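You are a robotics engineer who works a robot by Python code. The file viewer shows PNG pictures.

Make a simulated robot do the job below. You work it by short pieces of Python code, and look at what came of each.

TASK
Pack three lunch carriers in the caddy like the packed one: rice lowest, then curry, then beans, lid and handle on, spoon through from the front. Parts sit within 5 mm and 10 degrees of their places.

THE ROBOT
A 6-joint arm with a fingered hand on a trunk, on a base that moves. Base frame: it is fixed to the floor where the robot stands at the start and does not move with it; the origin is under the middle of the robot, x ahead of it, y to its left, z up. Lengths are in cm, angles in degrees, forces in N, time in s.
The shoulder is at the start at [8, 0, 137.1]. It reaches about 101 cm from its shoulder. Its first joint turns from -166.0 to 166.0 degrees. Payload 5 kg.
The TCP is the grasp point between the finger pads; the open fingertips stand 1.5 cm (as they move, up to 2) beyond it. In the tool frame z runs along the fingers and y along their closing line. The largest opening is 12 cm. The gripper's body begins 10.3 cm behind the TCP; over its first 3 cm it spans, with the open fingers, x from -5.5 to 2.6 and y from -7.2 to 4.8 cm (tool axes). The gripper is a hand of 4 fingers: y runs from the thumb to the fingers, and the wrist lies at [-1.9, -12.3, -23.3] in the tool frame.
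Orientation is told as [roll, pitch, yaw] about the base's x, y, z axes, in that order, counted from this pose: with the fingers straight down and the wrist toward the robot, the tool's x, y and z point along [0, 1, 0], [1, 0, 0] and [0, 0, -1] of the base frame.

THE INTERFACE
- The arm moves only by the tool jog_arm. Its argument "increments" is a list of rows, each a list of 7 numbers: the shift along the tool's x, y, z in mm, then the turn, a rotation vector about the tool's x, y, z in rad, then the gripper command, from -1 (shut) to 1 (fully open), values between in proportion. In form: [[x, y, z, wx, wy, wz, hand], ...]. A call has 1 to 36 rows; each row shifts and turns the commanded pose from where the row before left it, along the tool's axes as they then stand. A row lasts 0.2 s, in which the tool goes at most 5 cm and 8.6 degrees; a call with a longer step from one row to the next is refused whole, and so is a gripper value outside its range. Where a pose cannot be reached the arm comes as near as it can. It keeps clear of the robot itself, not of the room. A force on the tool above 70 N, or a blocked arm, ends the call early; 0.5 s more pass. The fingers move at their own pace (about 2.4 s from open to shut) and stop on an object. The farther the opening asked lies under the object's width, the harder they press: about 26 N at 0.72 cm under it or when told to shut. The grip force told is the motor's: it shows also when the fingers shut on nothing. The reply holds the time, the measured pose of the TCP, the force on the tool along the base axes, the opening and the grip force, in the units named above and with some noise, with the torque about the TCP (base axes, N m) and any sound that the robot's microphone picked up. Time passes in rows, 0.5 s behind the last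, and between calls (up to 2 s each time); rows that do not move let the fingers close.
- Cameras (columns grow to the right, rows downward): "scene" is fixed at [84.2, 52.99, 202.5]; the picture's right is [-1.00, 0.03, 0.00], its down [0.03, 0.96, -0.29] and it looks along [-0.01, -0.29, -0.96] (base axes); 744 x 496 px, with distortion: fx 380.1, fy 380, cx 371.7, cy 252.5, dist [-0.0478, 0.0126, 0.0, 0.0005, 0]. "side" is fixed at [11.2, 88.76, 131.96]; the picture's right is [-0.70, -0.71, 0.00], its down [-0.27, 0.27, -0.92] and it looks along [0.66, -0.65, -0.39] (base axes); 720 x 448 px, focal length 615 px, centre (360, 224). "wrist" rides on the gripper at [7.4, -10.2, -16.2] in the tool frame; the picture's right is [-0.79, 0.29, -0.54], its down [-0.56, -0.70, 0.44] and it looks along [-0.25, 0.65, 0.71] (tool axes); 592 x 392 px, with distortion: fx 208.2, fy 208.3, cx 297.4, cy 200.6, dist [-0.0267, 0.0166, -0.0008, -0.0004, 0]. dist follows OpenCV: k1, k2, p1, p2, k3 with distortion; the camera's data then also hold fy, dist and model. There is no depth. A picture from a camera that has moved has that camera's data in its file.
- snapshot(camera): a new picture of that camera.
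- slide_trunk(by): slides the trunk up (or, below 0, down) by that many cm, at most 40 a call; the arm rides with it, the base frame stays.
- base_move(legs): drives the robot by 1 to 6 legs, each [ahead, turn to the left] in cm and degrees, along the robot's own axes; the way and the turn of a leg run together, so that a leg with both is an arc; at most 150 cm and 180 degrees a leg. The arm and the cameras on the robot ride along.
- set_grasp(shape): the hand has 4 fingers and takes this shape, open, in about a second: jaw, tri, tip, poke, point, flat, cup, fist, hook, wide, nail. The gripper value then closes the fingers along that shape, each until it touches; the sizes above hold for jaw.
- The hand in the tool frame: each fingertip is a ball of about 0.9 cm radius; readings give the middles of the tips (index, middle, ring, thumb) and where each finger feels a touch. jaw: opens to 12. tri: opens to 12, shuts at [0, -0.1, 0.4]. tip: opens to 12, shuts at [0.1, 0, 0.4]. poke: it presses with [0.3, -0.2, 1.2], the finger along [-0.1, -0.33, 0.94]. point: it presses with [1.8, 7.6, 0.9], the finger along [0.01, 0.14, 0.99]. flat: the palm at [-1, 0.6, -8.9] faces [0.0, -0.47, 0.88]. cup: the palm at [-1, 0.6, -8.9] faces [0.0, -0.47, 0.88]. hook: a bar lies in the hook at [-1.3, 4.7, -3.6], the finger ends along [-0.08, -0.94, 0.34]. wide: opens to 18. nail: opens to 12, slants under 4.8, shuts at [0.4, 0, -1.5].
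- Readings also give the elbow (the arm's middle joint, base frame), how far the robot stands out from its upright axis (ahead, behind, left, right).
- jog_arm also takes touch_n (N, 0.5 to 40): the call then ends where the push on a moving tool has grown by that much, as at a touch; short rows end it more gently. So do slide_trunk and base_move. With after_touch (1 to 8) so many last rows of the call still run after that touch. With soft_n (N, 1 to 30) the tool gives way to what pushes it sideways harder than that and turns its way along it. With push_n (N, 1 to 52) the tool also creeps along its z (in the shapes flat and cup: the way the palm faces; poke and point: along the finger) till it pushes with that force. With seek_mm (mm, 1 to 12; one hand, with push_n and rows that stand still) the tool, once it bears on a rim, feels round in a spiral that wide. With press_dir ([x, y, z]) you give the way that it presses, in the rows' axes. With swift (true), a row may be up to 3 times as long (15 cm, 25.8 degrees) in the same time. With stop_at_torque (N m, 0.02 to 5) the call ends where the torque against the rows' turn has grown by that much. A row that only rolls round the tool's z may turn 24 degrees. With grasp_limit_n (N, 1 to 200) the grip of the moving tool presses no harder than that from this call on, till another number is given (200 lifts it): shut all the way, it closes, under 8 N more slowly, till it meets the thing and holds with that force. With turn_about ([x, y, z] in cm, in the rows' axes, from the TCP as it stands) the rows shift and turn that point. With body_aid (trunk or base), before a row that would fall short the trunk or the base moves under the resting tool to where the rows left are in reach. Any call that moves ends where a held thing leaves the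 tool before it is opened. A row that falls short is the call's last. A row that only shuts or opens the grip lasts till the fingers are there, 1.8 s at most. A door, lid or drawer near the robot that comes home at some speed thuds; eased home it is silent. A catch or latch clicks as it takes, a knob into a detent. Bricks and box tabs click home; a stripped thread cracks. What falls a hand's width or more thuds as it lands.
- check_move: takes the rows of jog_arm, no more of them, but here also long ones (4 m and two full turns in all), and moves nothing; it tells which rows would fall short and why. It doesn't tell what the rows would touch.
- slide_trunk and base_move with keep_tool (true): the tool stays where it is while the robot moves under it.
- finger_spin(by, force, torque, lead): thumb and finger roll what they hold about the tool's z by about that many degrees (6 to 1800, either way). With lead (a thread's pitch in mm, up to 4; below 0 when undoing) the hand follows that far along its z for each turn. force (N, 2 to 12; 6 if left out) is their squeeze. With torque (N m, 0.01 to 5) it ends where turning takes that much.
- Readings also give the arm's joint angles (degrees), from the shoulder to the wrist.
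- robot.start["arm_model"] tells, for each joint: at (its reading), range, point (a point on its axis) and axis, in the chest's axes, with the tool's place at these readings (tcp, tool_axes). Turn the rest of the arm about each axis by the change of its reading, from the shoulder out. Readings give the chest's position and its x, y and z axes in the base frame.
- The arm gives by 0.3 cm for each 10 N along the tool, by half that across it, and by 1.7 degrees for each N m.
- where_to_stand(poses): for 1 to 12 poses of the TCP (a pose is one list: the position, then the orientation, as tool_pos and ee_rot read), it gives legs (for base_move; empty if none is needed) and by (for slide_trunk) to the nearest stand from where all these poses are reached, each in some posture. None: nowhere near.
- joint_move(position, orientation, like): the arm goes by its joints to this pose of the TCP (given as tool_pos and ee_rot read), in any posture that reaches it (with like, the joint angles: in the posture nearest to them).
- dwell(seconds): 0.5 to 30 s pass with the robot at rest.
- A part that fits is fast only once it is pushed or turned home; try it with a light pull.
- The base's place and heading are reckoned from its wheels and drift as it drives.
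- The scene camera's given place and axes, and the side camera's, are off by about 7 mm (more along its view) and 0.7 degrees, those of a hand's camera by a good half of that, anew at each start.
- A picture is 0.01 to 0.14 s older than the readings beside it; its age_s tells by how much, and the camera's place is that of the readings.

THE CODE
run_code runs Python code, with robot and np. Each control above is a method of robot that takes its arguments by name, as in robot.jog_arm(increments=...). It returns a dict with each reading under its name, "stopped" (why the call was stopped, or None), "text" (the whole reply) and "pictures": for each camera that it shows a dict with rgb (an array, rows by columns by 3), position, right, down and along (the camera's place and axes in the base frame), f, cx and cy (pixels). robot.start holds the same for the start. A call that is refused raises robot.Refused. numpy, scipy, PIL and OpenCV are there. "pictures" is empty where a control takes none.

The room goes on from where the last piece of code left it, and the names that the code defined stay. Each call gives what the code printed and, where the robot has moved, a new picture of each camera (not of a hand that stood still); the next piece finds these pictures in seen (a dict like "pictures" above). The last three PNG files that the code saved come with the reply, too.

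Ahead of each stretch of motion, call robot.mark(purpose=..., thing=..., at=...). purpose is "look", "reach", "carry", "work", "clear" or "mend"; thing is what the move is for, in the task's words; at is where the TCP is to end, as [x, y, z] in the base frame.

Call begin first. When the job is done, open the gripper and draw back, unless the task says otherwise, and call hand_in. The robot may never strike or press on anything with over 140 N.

Request:
begin()

```text
The code runs in /workdir/runs/start0.
time: 0.0
tool_pos: [53.81, -25.87, 104.45]
ee_rot: [0.0, 0.0, 0.1]
ft_force: [-0.1, -0.6, 0.5]
moment: [-0.03, 0.03, 0.02]
gripper_width: 11.96
gripper_force: 0.0
shape: jaw
fingertips: [[0.78, 6.83, 0.51], [-1.33, 6.89, 0.44], [-3.6, 6.9, -0.02], [0.02, -6.85, 0.22]]
joint angles: [39.6, 25.3, 0.0, 120.1, 24.7, -113.2, -23.2]
elbow: [24.18, -13.22, 101.7]
trunk travel left (down, up): [-65.0, 19.0]
robot x, y, heading: [-0.41, -0.13, -0.1]
stands out: [62.9, 29.6, 33.8, 33.8]
chest position: [-0.0, 0.06, 137.13]
chest axes: [[1.0, 0.0, -0.0001], [0.0, 1.0, 0.0001], [0.0001, -0.0001, 1.0]]
at 0 s; pictures: scene, wrist, side
```

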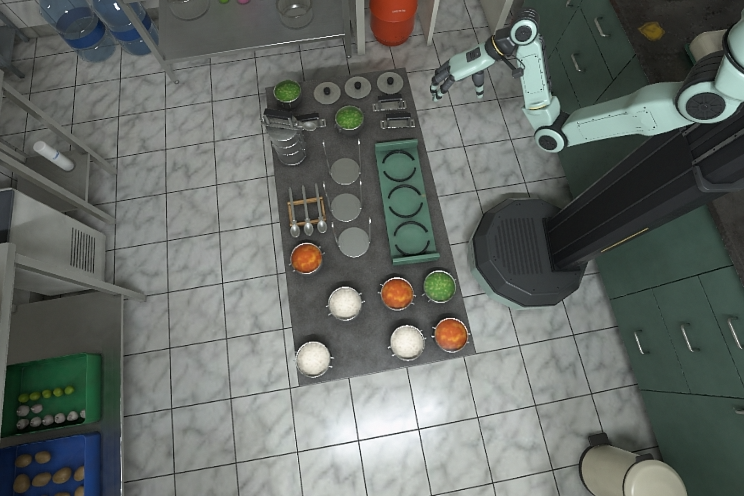

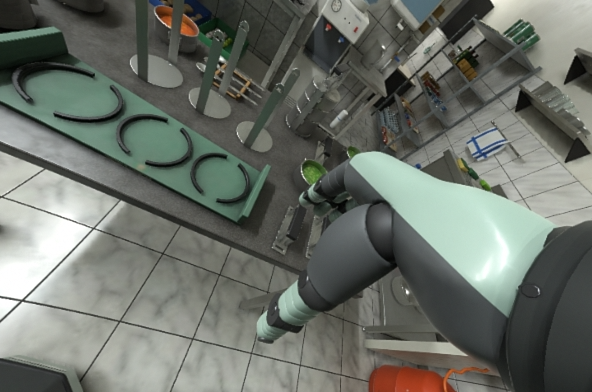

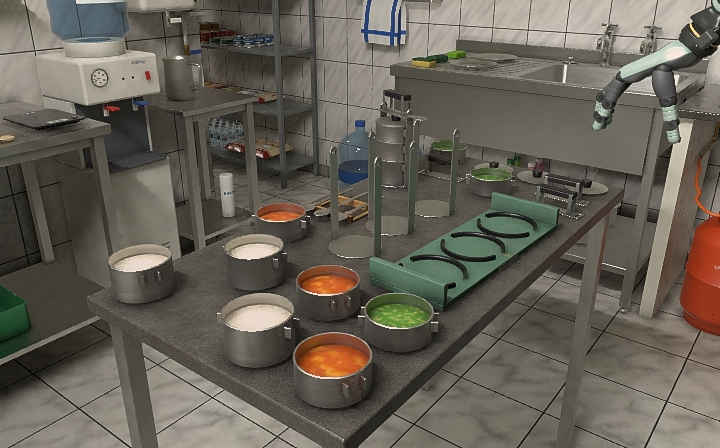

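```python
import numpy as np, cv2
from PIL import Image
S=robot.start
print(S.keys())
for k,v in S['pictures'].items():
    print(k,{a:(b if a!='rgb' else b.shape) for a,b in v.items()})
print(S['arm_model'])
def crop(img,x0,y0,x1,y1,s,name):
    c=img[y0:y1,x0:x1]
    c=cv2.resize(c,None,fx=s,fy=s,interpolation=cv2.INTER_CUBIC)
    Image.fromarray(c).save(name)
P0=S['pictures']
crop(P0['scene']['rgb'],250,55,490,240,5,'a.png')
crop(P0['scene']['rgb'],260,200,490,395,5,'b.png')
crop(P0['side']['rgb'],300,70,630,290,4,'c.png')
```

```text
dict_keys(['stopped', 'text', 'time', 'tool_pos', 'ee_rot', 'ft_force', 'moment', 'gripper_width', 'gripper_force', 'shape', 'fingertips', 'joint angles', 'elbow', 'trunk travel left (down, up)', 'robot x, y, heading', 'stands out', 'chest position', 'chest axes', 'pictures', 'arm_model'])
scene {'position': array([ 84.2 ,  52.99, 202.5 ]), 'right': array([-0.9995,  0.0321,  0.    ]), 'down': array([ 0.0307,  0.9561, -0.2913]), 'along': array([-0.0093, -0.2911, -0.9566]), 'f': 380.1, 'cx': 371.7, 'cy': 252.5, 'fy': 380.0, 'dist': array([-0.0478,  0.0126,  0.    ,  0.0005,  0.    ]), 'model': 'radial', 'age_s': 0.079, 'rgb': (496, 744, 3)}
wrist {'position': array([ 43.58, -18.27, 120.62]), 'right': array([ 0.2889, -0.7894,  0.5417]), 'down': array([-0.7011, -0.5597, -0.4418]), 'along': array([ 0.652 , -0.2521, -0.7151]), 'f': 208.2, 'cx': 297.4, 'cy': 200.6, 'fy': 208.3, 'dist': array([-0.0267,  0.0166, -0.0008, -0.0004,  0.    ]), 'model': 'radial', 'age_s': 0.027, 'rgb': (392, 592, 3)}
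side {'position': array([ 11.2 ,  88.76, 131.96]), 'right': array([-0.7039, -0.7103,  0.    ]), 'down': array([-0.2738,  0.2713, -0.9227]), 'along': array([ 0.6554, -0.6495, -0.3855]), 'f': 615.4, 'cx': 360.0, 'cy': 224.0, 'age_s': 0.091, 'rgb': (448, 720, 3)}
{'at': [39.64, 25.32, 0.0, 120.1, 24.68, -113.23, -23.22], 'range': [[-164.0, 164.0], [-66.0, 124.0], [0.0, 0.0], [2.0, 147.0], [-164.0, 164.0], [-115.0, 115.0], [-172.0, 172.0]], 'point': [[7.99, 0.01, 10.51], [7.99, 0.01, 0.01], [12.01, -3.32, -11.03], [24.09, -13.33, -35.14], [31.3, -19.3, -28.38], [41.4, -27.67, -9.35], [45.61, -27.67, -14.94]], 'axis': [[0.0001, -0.0001, -1.0], [-0.638, -0.77, 0.0], [0.0, 0.0, 0.0], [-0.638, -0.77, 0.0], [0.4371, -0.3621, 0.8233], [-0.3151, -0.919, -0.2369], [0.6018, -0.0004, -0.7987]], 'slides': [False, False, False, False, False, False, False], 'tcp': [53.69, -25.74, -32.65], 'tool_axes': [[0.0002, 1.0, -0.0004], [1.0, -0.0002, -0.0001], [-0.0001, -0.0004, -1.0]]}
at 0 s; pictures: a.png, b.png, c.png
```

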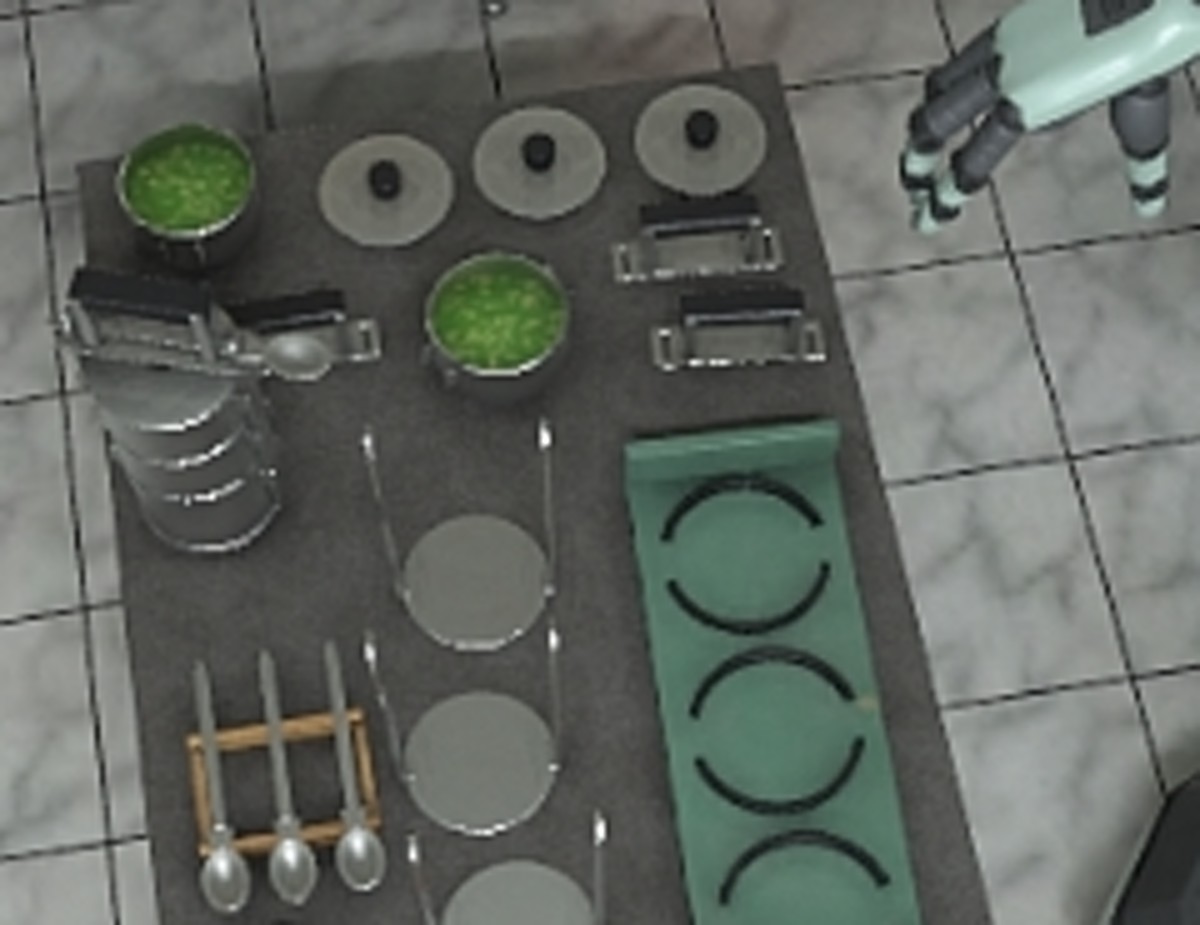

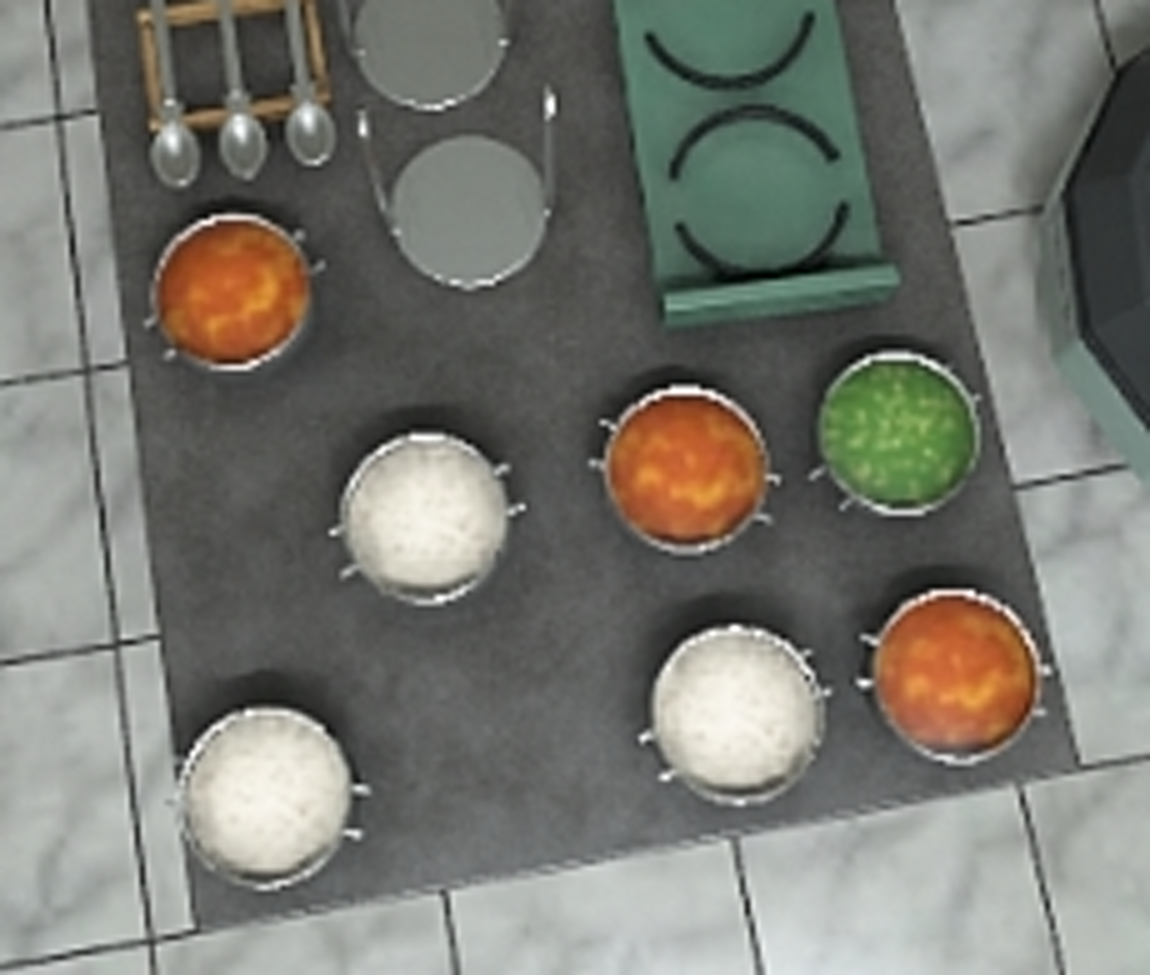

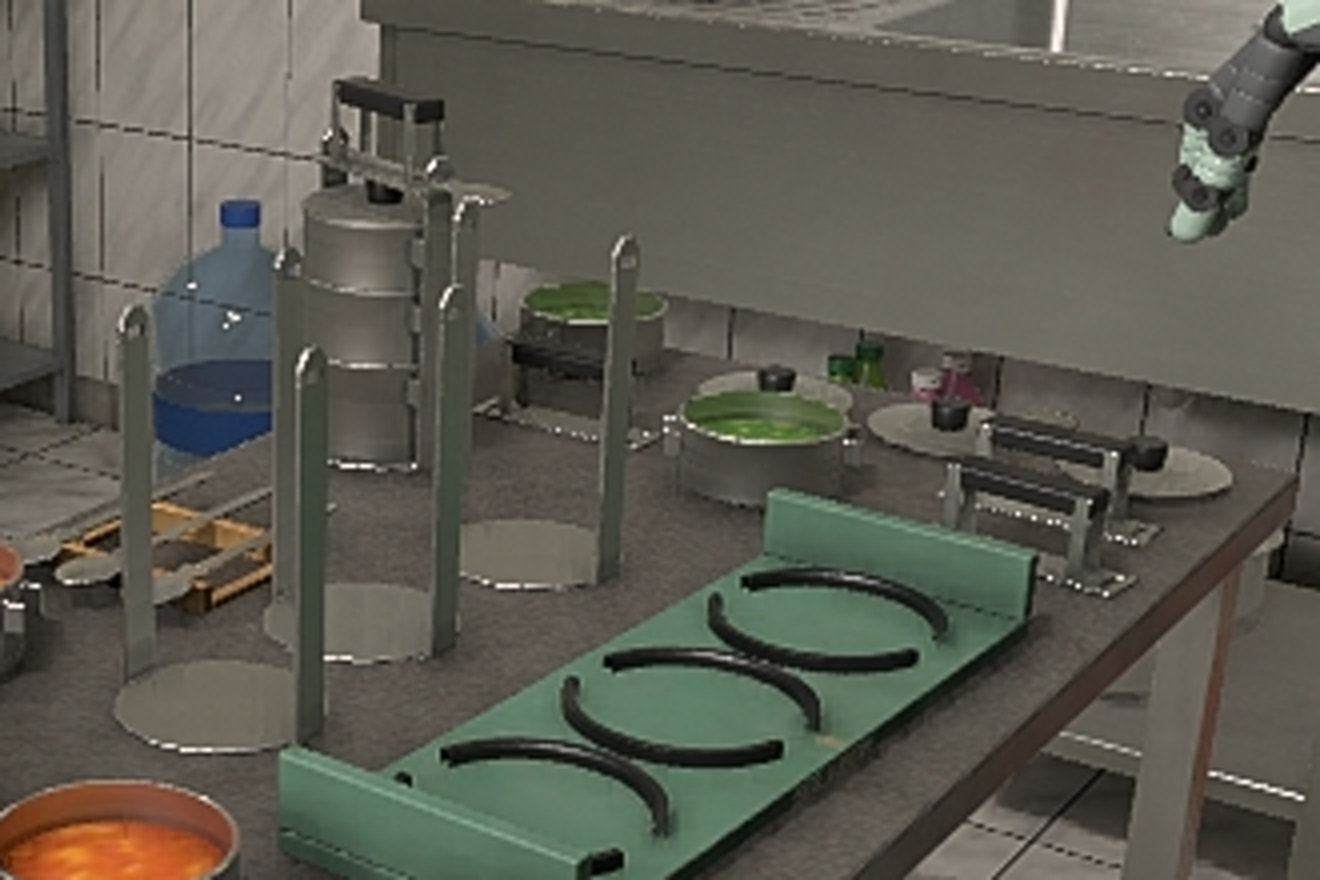

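```python
def avg(cam,n=10):
    ims=[]
    for i in range(n):
        r=robot.snapshot(camera=cam)
        p=r['pictures'][cam]
        ims.append(p['rgb'].astype(np.float32))
    q=dict(p); q['rgb']=np.clip(np.mean(ims,0)+.5,0,255).astype(np.uint8); q['std']=np.std(ims,0).mean()
    return q,r
A0={}
for c in ['scene','side','wrist']:
    A0[c],r=avg(c,8); print(c,A0[c]['std'],r['time'])
print(r['text'])
def crop(img,x0,y0,x1,y1,s,name,gamma=1.0,grid=0):
    c=img[y0:y1,x0:x1]
    c=cv2.resize(c,None,fx=s,fy=s,interpolation=cv2.INTER_LANCZOS4)
    if gamma!=1: c=(255*(c/255.)**gamma).astype(np.uint8)
    c=np.ascontiguousarray(c)
    if grid:
        for x in range((x0//grid+1)*grid,x1,grid):
            X=int((x-x0+.5)*s); cv2.line(c,(X,0),(X,8),(255,255,0),1); cv2.putText(c,str(x),(X-12,20),0,0.4,(255,255,0),1)
        for y in range((y0//grid+1)*grid,y1,grid):
            Y=int((y-y0+.5)*s); cv2.line(c,(0,Y),(8,Y),(255,255,0),1); cv2.putText(c,str(y),(10,Y+4),0,0.4,(255,255,0),1)
    if name: Image.fromarray(c).save(name)
    return c
crop(A0['side']['rgb'],360,80,470,200,10,'a.png',0.8,10)
crop(A0['side']['rgb'],90,190,450,420,4,'b.png',0.8,20)
crop(A0['wrist']['rgb'],100,0,380,280,4,'c.png',0.8,20)
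```

```text
Traceback (most recent call last):
  File "code2", line 12, in <module>
    A0[c],r=avg(c,8); print(c,A0[c]['std'],r['time'])
                                           ~^^^^^^^^
KeyError: 'time'
at 0 s; pictures: none, as the robot has not moved
```

```python
A0={}
for c in ['scene','side','wrist']:
    A0[c],r=avg(c,8); print(c,A0[c]['std'])
print(r.keys(), r['text'])
def crop(img,x0,y0,x1,y1,s,name,gamma=1.0,grid=0):
    c=img[y0:y1,x0:x1]
    c=cv2.resize(c,None,fx=s,fy=s,interpolation=cv2.INTER_LANCZOS4)
    if gamma!=1: c=(255*(c/255.)**gamma).astype(np.uint8)
    c=np.ascontiguousarray(c)
    if grid:
        for x in range((x0//grid+1)*grid,x1,grid):
            X=int((x-x0+.5)*s); cv2.line(c,(X,0),(X,8),(255,255,0),1); cv2.putText(c,str(x),(X-12,20),0,0.4,(255,255,0),1)
        for y in range((y0//grid+1)*grid,y1,grid):
            Y=int((y-y0+.5)*s); cv2.line(c,(0,Y),(8,Y),(255,255,0),1); cv2.putText(c,str(y),(10,Y+4),0,0.4,(255,255,0),1)
    if name: Image.fromarray(c).save(name)
    return c
crop(A0['side']['rgb'],360,80,470,200,10,'a.png',0.8,10)
crop(A0['side']['rgb'],90,190,450,420,4,'b.png',0.8,20)
crop(A0['wrist']['rgb'],100,0,380,280,4,'c.png',0.8,20)
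```

```text
scene 0.6903092
side 0.69054335
wrist 3.912155
dict_keys(['stopped', 'text', 'taken', 'pictures']) taken
at 0 s; pictures: a.png, b.png, c.png
```

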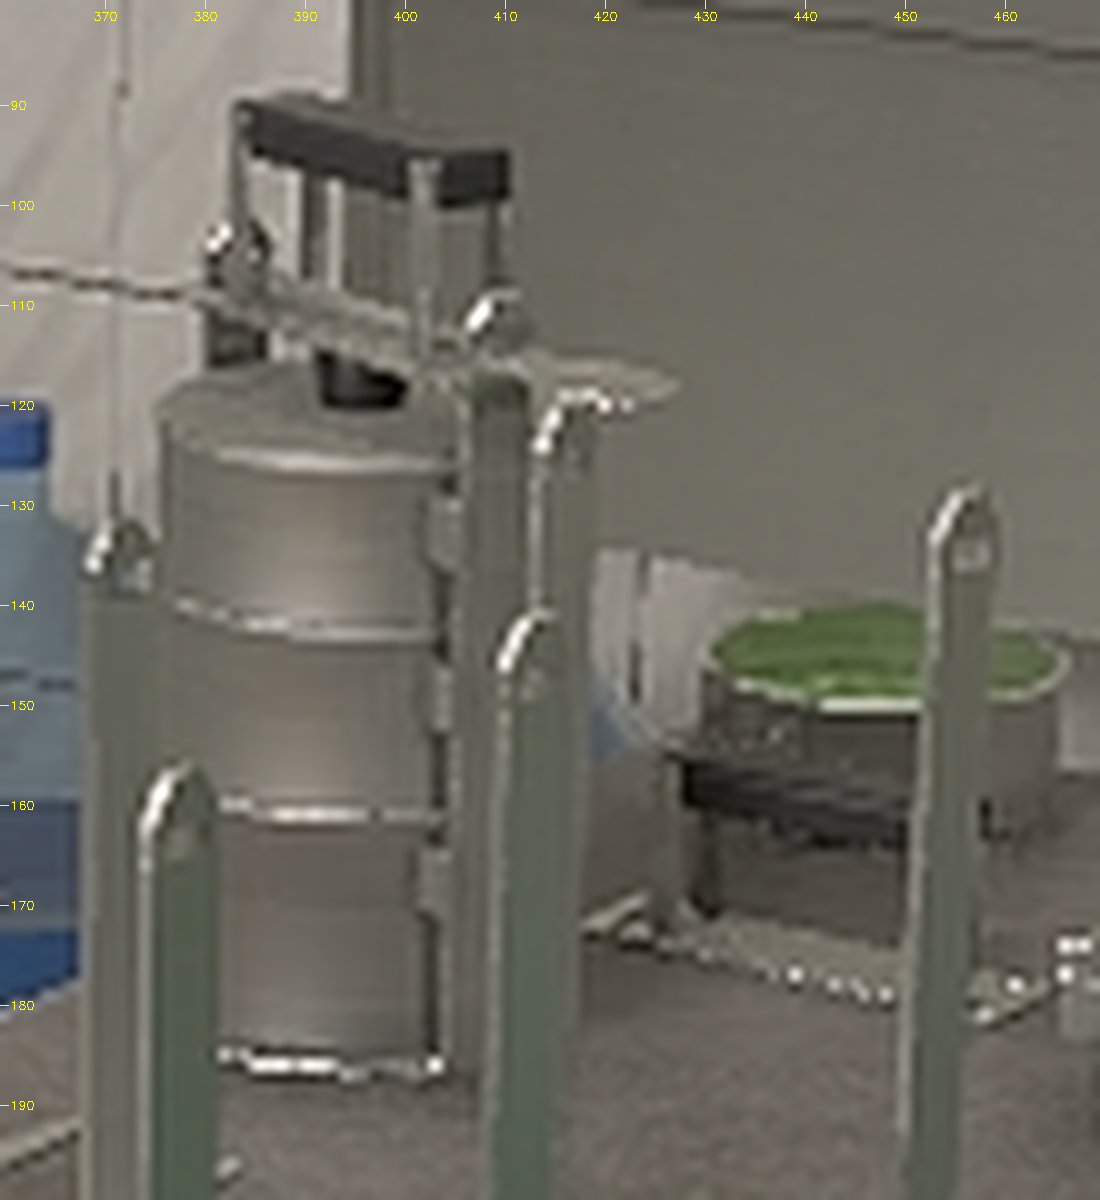

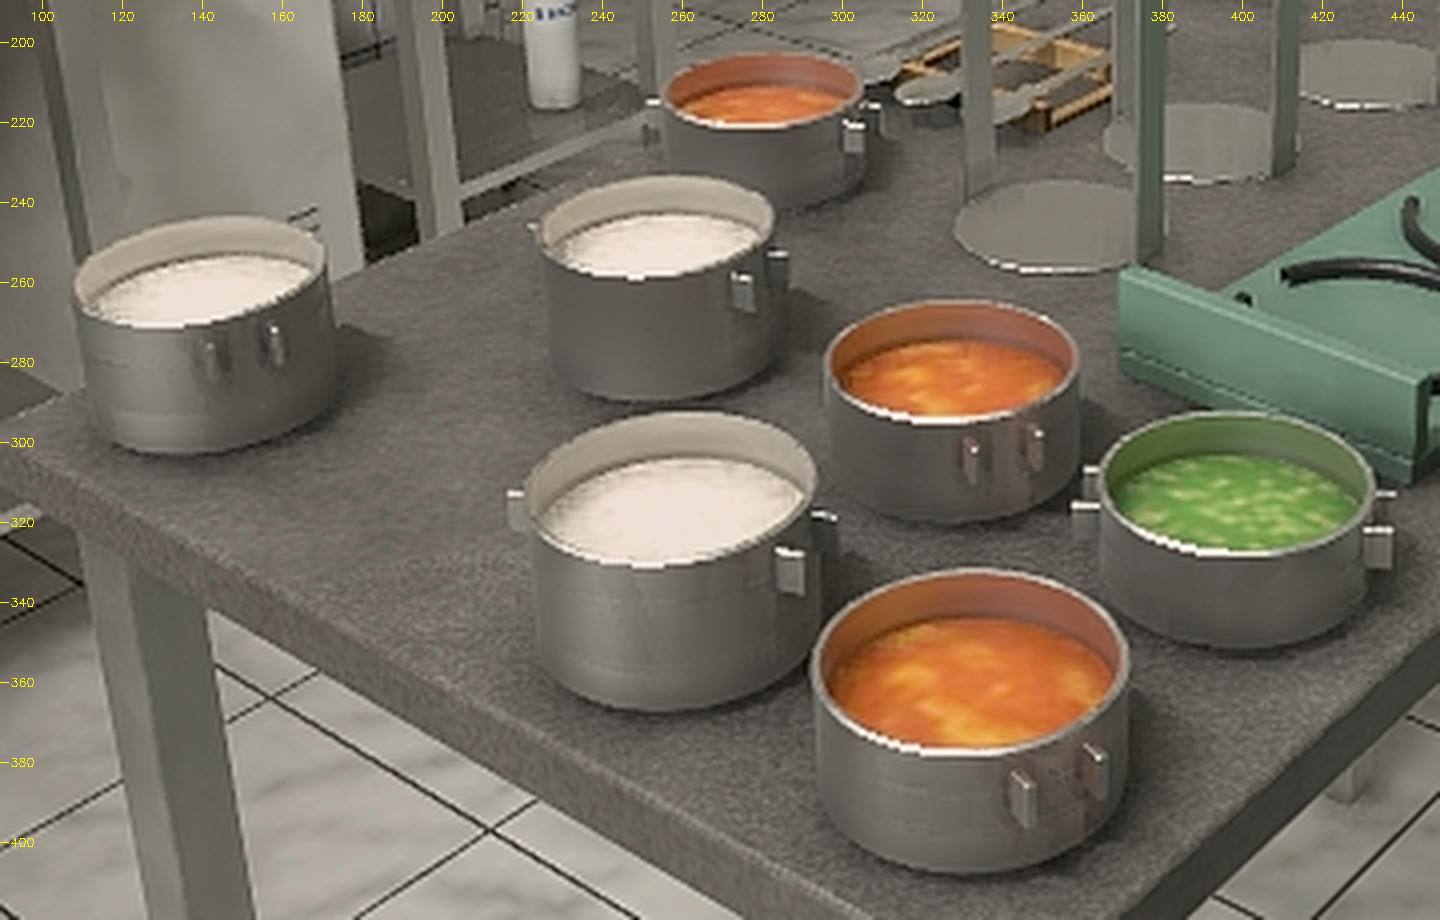

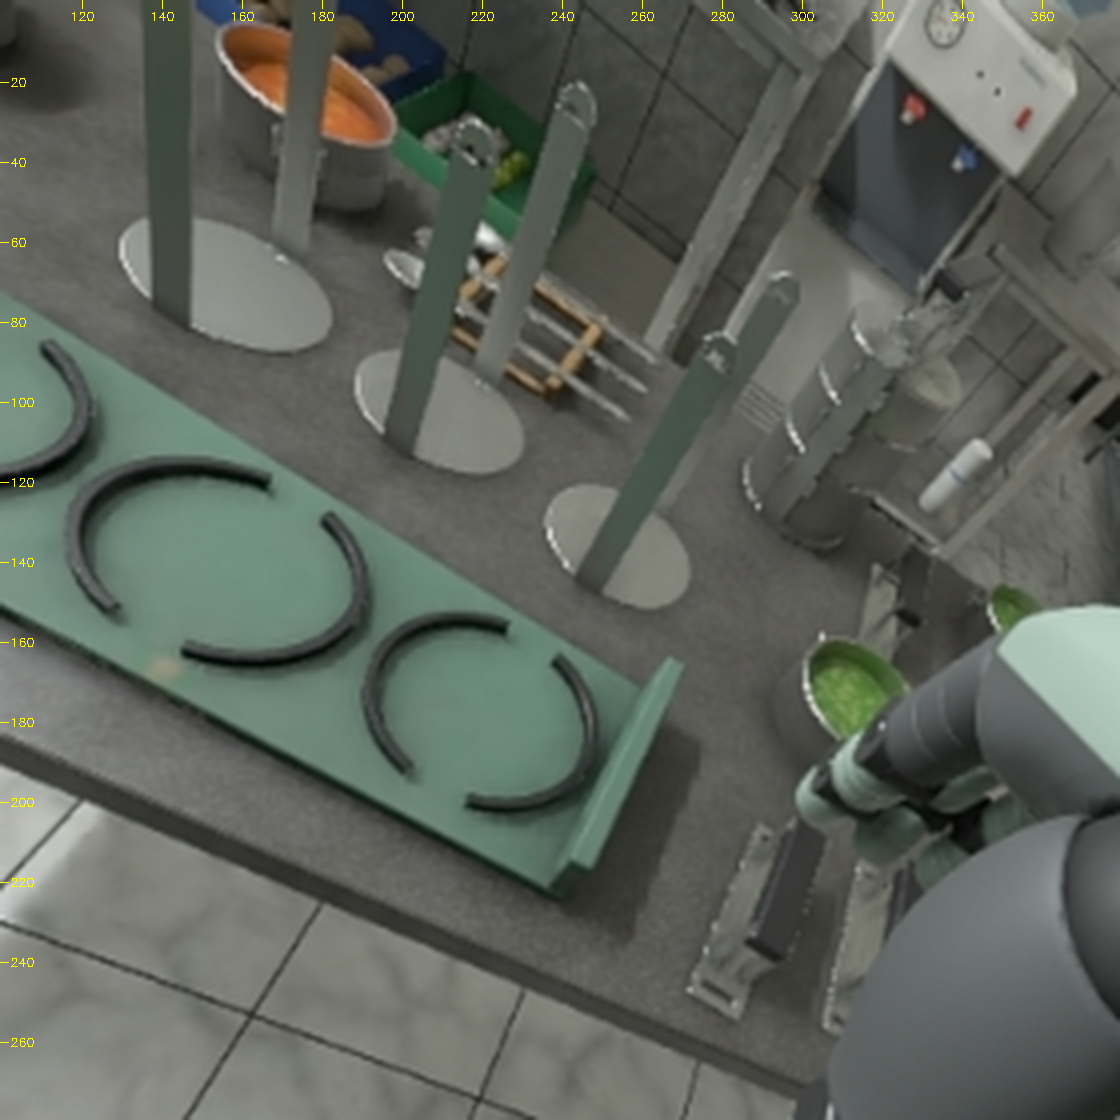

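```python
from scipy.spatial.transform import Rotation as Rot
from scipy.optimize import least_squares
class Cam:
    def __init__(s,p):
        s.C=np.array(p['position'],float)
        R=np.array([p['right'],p['down'],p['along']],float)
        U,_,Vt=np.linalg.svd(R); s.R=U@Vt
        s.fx=p['f']; s.fy=p.get('fy',p['f']); s.cx=p['cx']; s.cy=p['cy']
        s.d=np.array(p.get('dist',np.zeros(5)),float); s.img=p.get('rgb')
    def copy(s):
        import copy; return copy.copy(s)
    def adj(s,v):
        c=s.copy(); c.C=s.C+np.array(v[:3]); c.R=s.R@Rot.from_rotvec(v[3:6]).as_matrix().T; return c
    def proj(s,X):
        X=np.asarray(X,float); q=(X-s.C)@s.R.T
        x=q[...,0]/q[...,2]; y=q[...,1]/q[...,2]; r2=x*x+y*y
        k1,k2,p1,p2,k3=s.d; f=1+k1*r2+k2*r2*r2+k3*r2**3
        xd=x*f+2*p1*x*y+p2*(r2+2*x*x); yd=y*f+p1*(r2+2*y*y)+2*p2*x*y
        return np.stack([s.fx*xd+s.cx,s.fy*yd+s.cy],-1)
    def ray(s,uv):
        uv=np.asarray(uv,float); xd=(uv[...,0]-s.cx)/s.fx; yd=(uv[...,1]-s.cy)/s.fy
        x,y=xd.copy(),yd.copy(); k1,k2,p1,p2,k3=s.d
        for i in range(30):
            r2=x*x+y*y; f=1+k1*r2+k2*r2*r2+k3*r2**3
            x,y=(xd-2*p1*x*y-p2*(r2+2*x*x))/f,(yd-p1*(r2+2*y*y)-2*p2*x*y)/f
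        d=np.stack([x,y,np.ones_like(x)],-1)@s.R
        return d/np.linalg.norm(d,axis=-1,keepdims=True)
    def onz(s,uv,z):
        d=s.ray(uv); t=(z-s.C[2])/d[...,2]; return s.C+d*t[...,None]
def tri(obs):
    A=np.zeros((3,3)); b=np.zeros(3)
    for c,uv in obs:
        d=c.ray(uv); M=np.eye(3)-np.outer(d,d); A+=M; b+=M@c.C
    X=np.linalg.solve(A,b)
    X=least_squares(lambda X:np.concatenate([c.proj(X)-uv for c,uv in obs]),X).x
    return X,[np.round(c.proj(X)-uv,1) for c,uv in obs]
np.set_printoptions(precision=2,suppress=True,linewidth=150)
cS,cD,cW=Cam(A0['scene']),Cam(A0['side']),Cam(A0['wrist'])
crop(A0['scene']['rgb'],255,60,345,175,11,'a.png',0.8,10)
crop(A0['scene']['rgb'],335,60,445,170,11,'b.png',0.8,10)
crop(A0['side']['rgb'],460,150,630,250,8,'c.png',0.8,10)
```

```text
at 0 s; pictures: a.png, b.png, c.png
```

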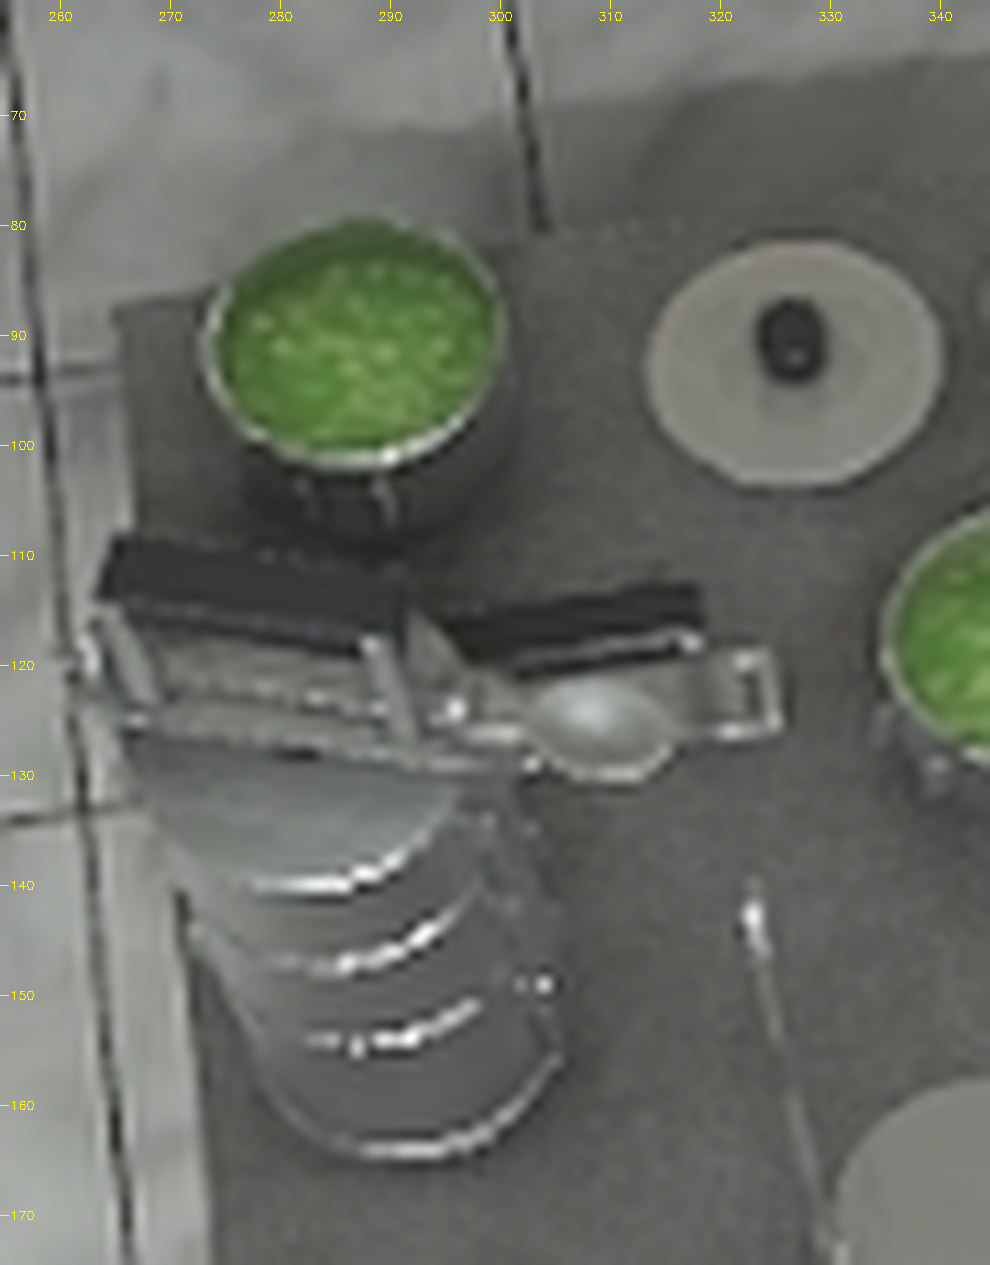

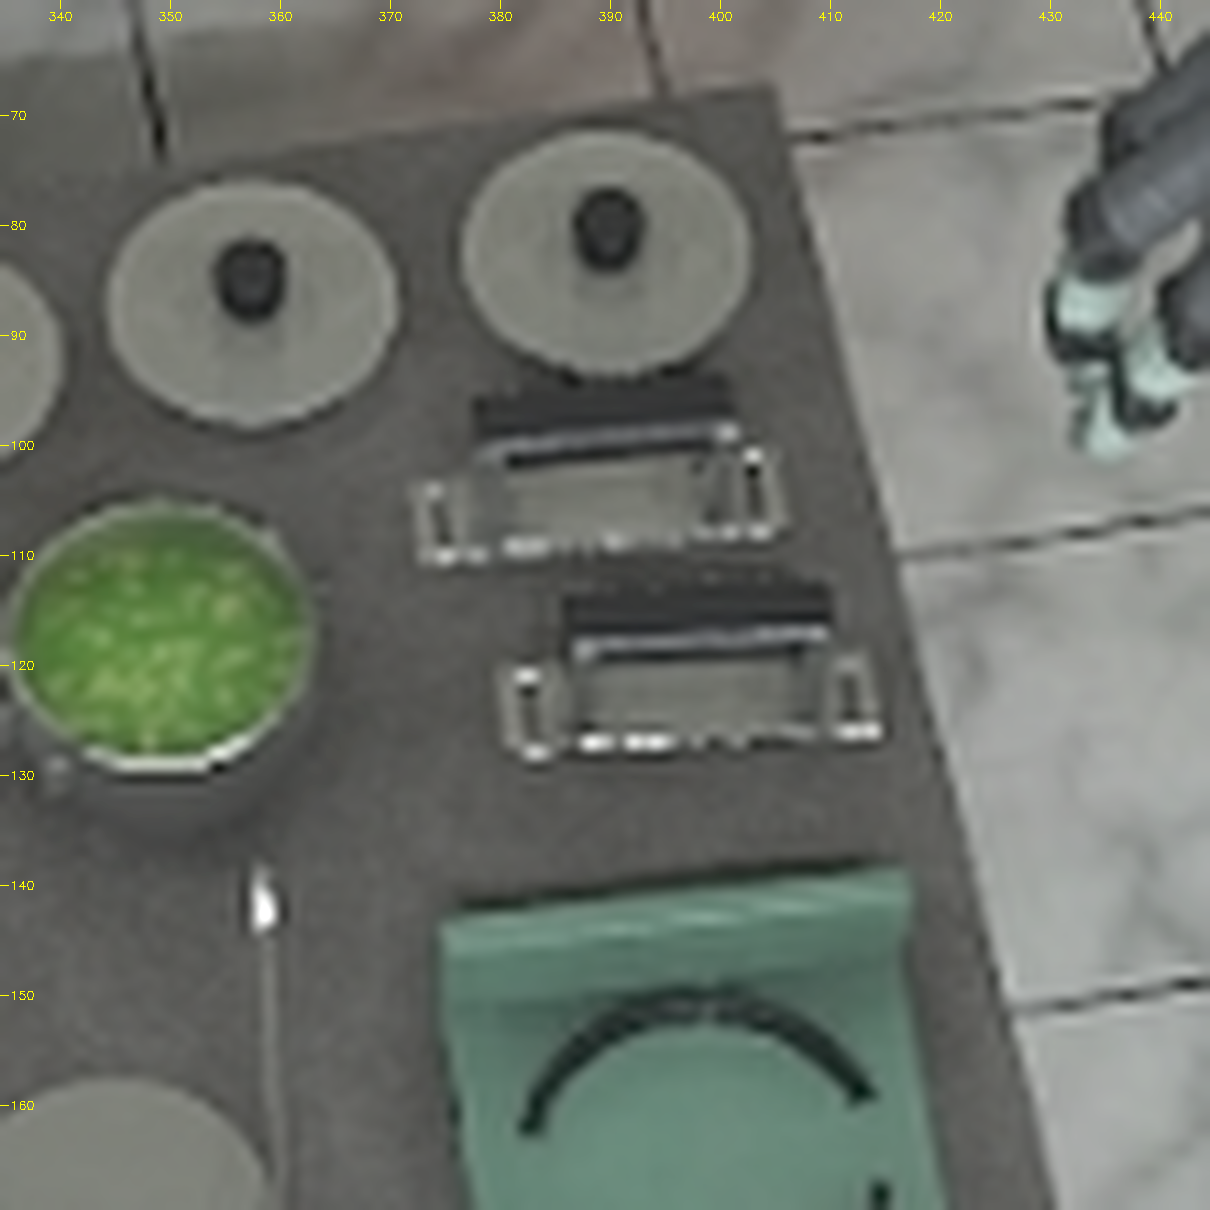

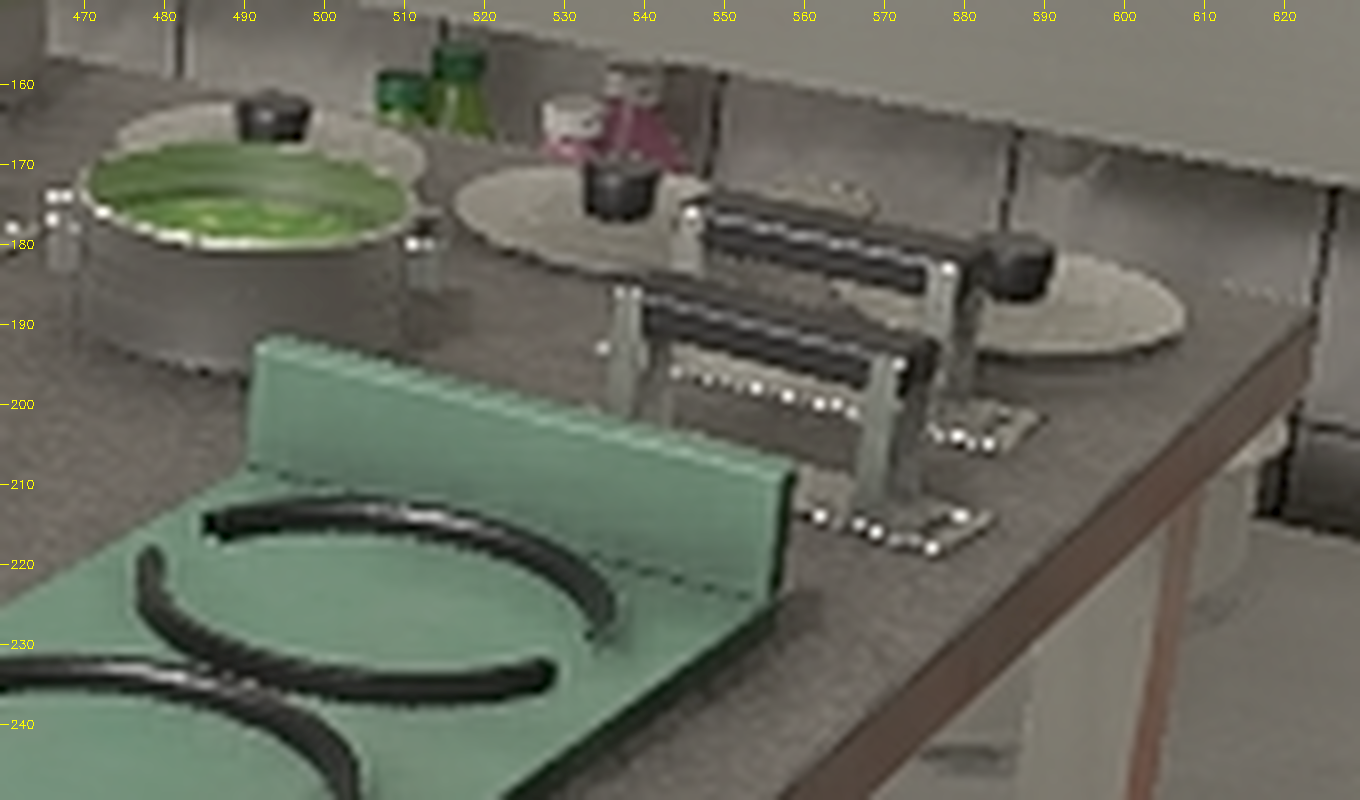

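```python
crop(A0['scene']['rgb'],315,130,450,275,8,'a.png',0.8,10)
crop(A0['side']['rgb'],320,180,570,320,6,'b.png',0.8,10)
crop(A0['wrist']['rgb'],0,0,280,240,5,'c.png',0.8,10)
```

```text
at 0 s; pictures: a.png, b.png, c.png
```

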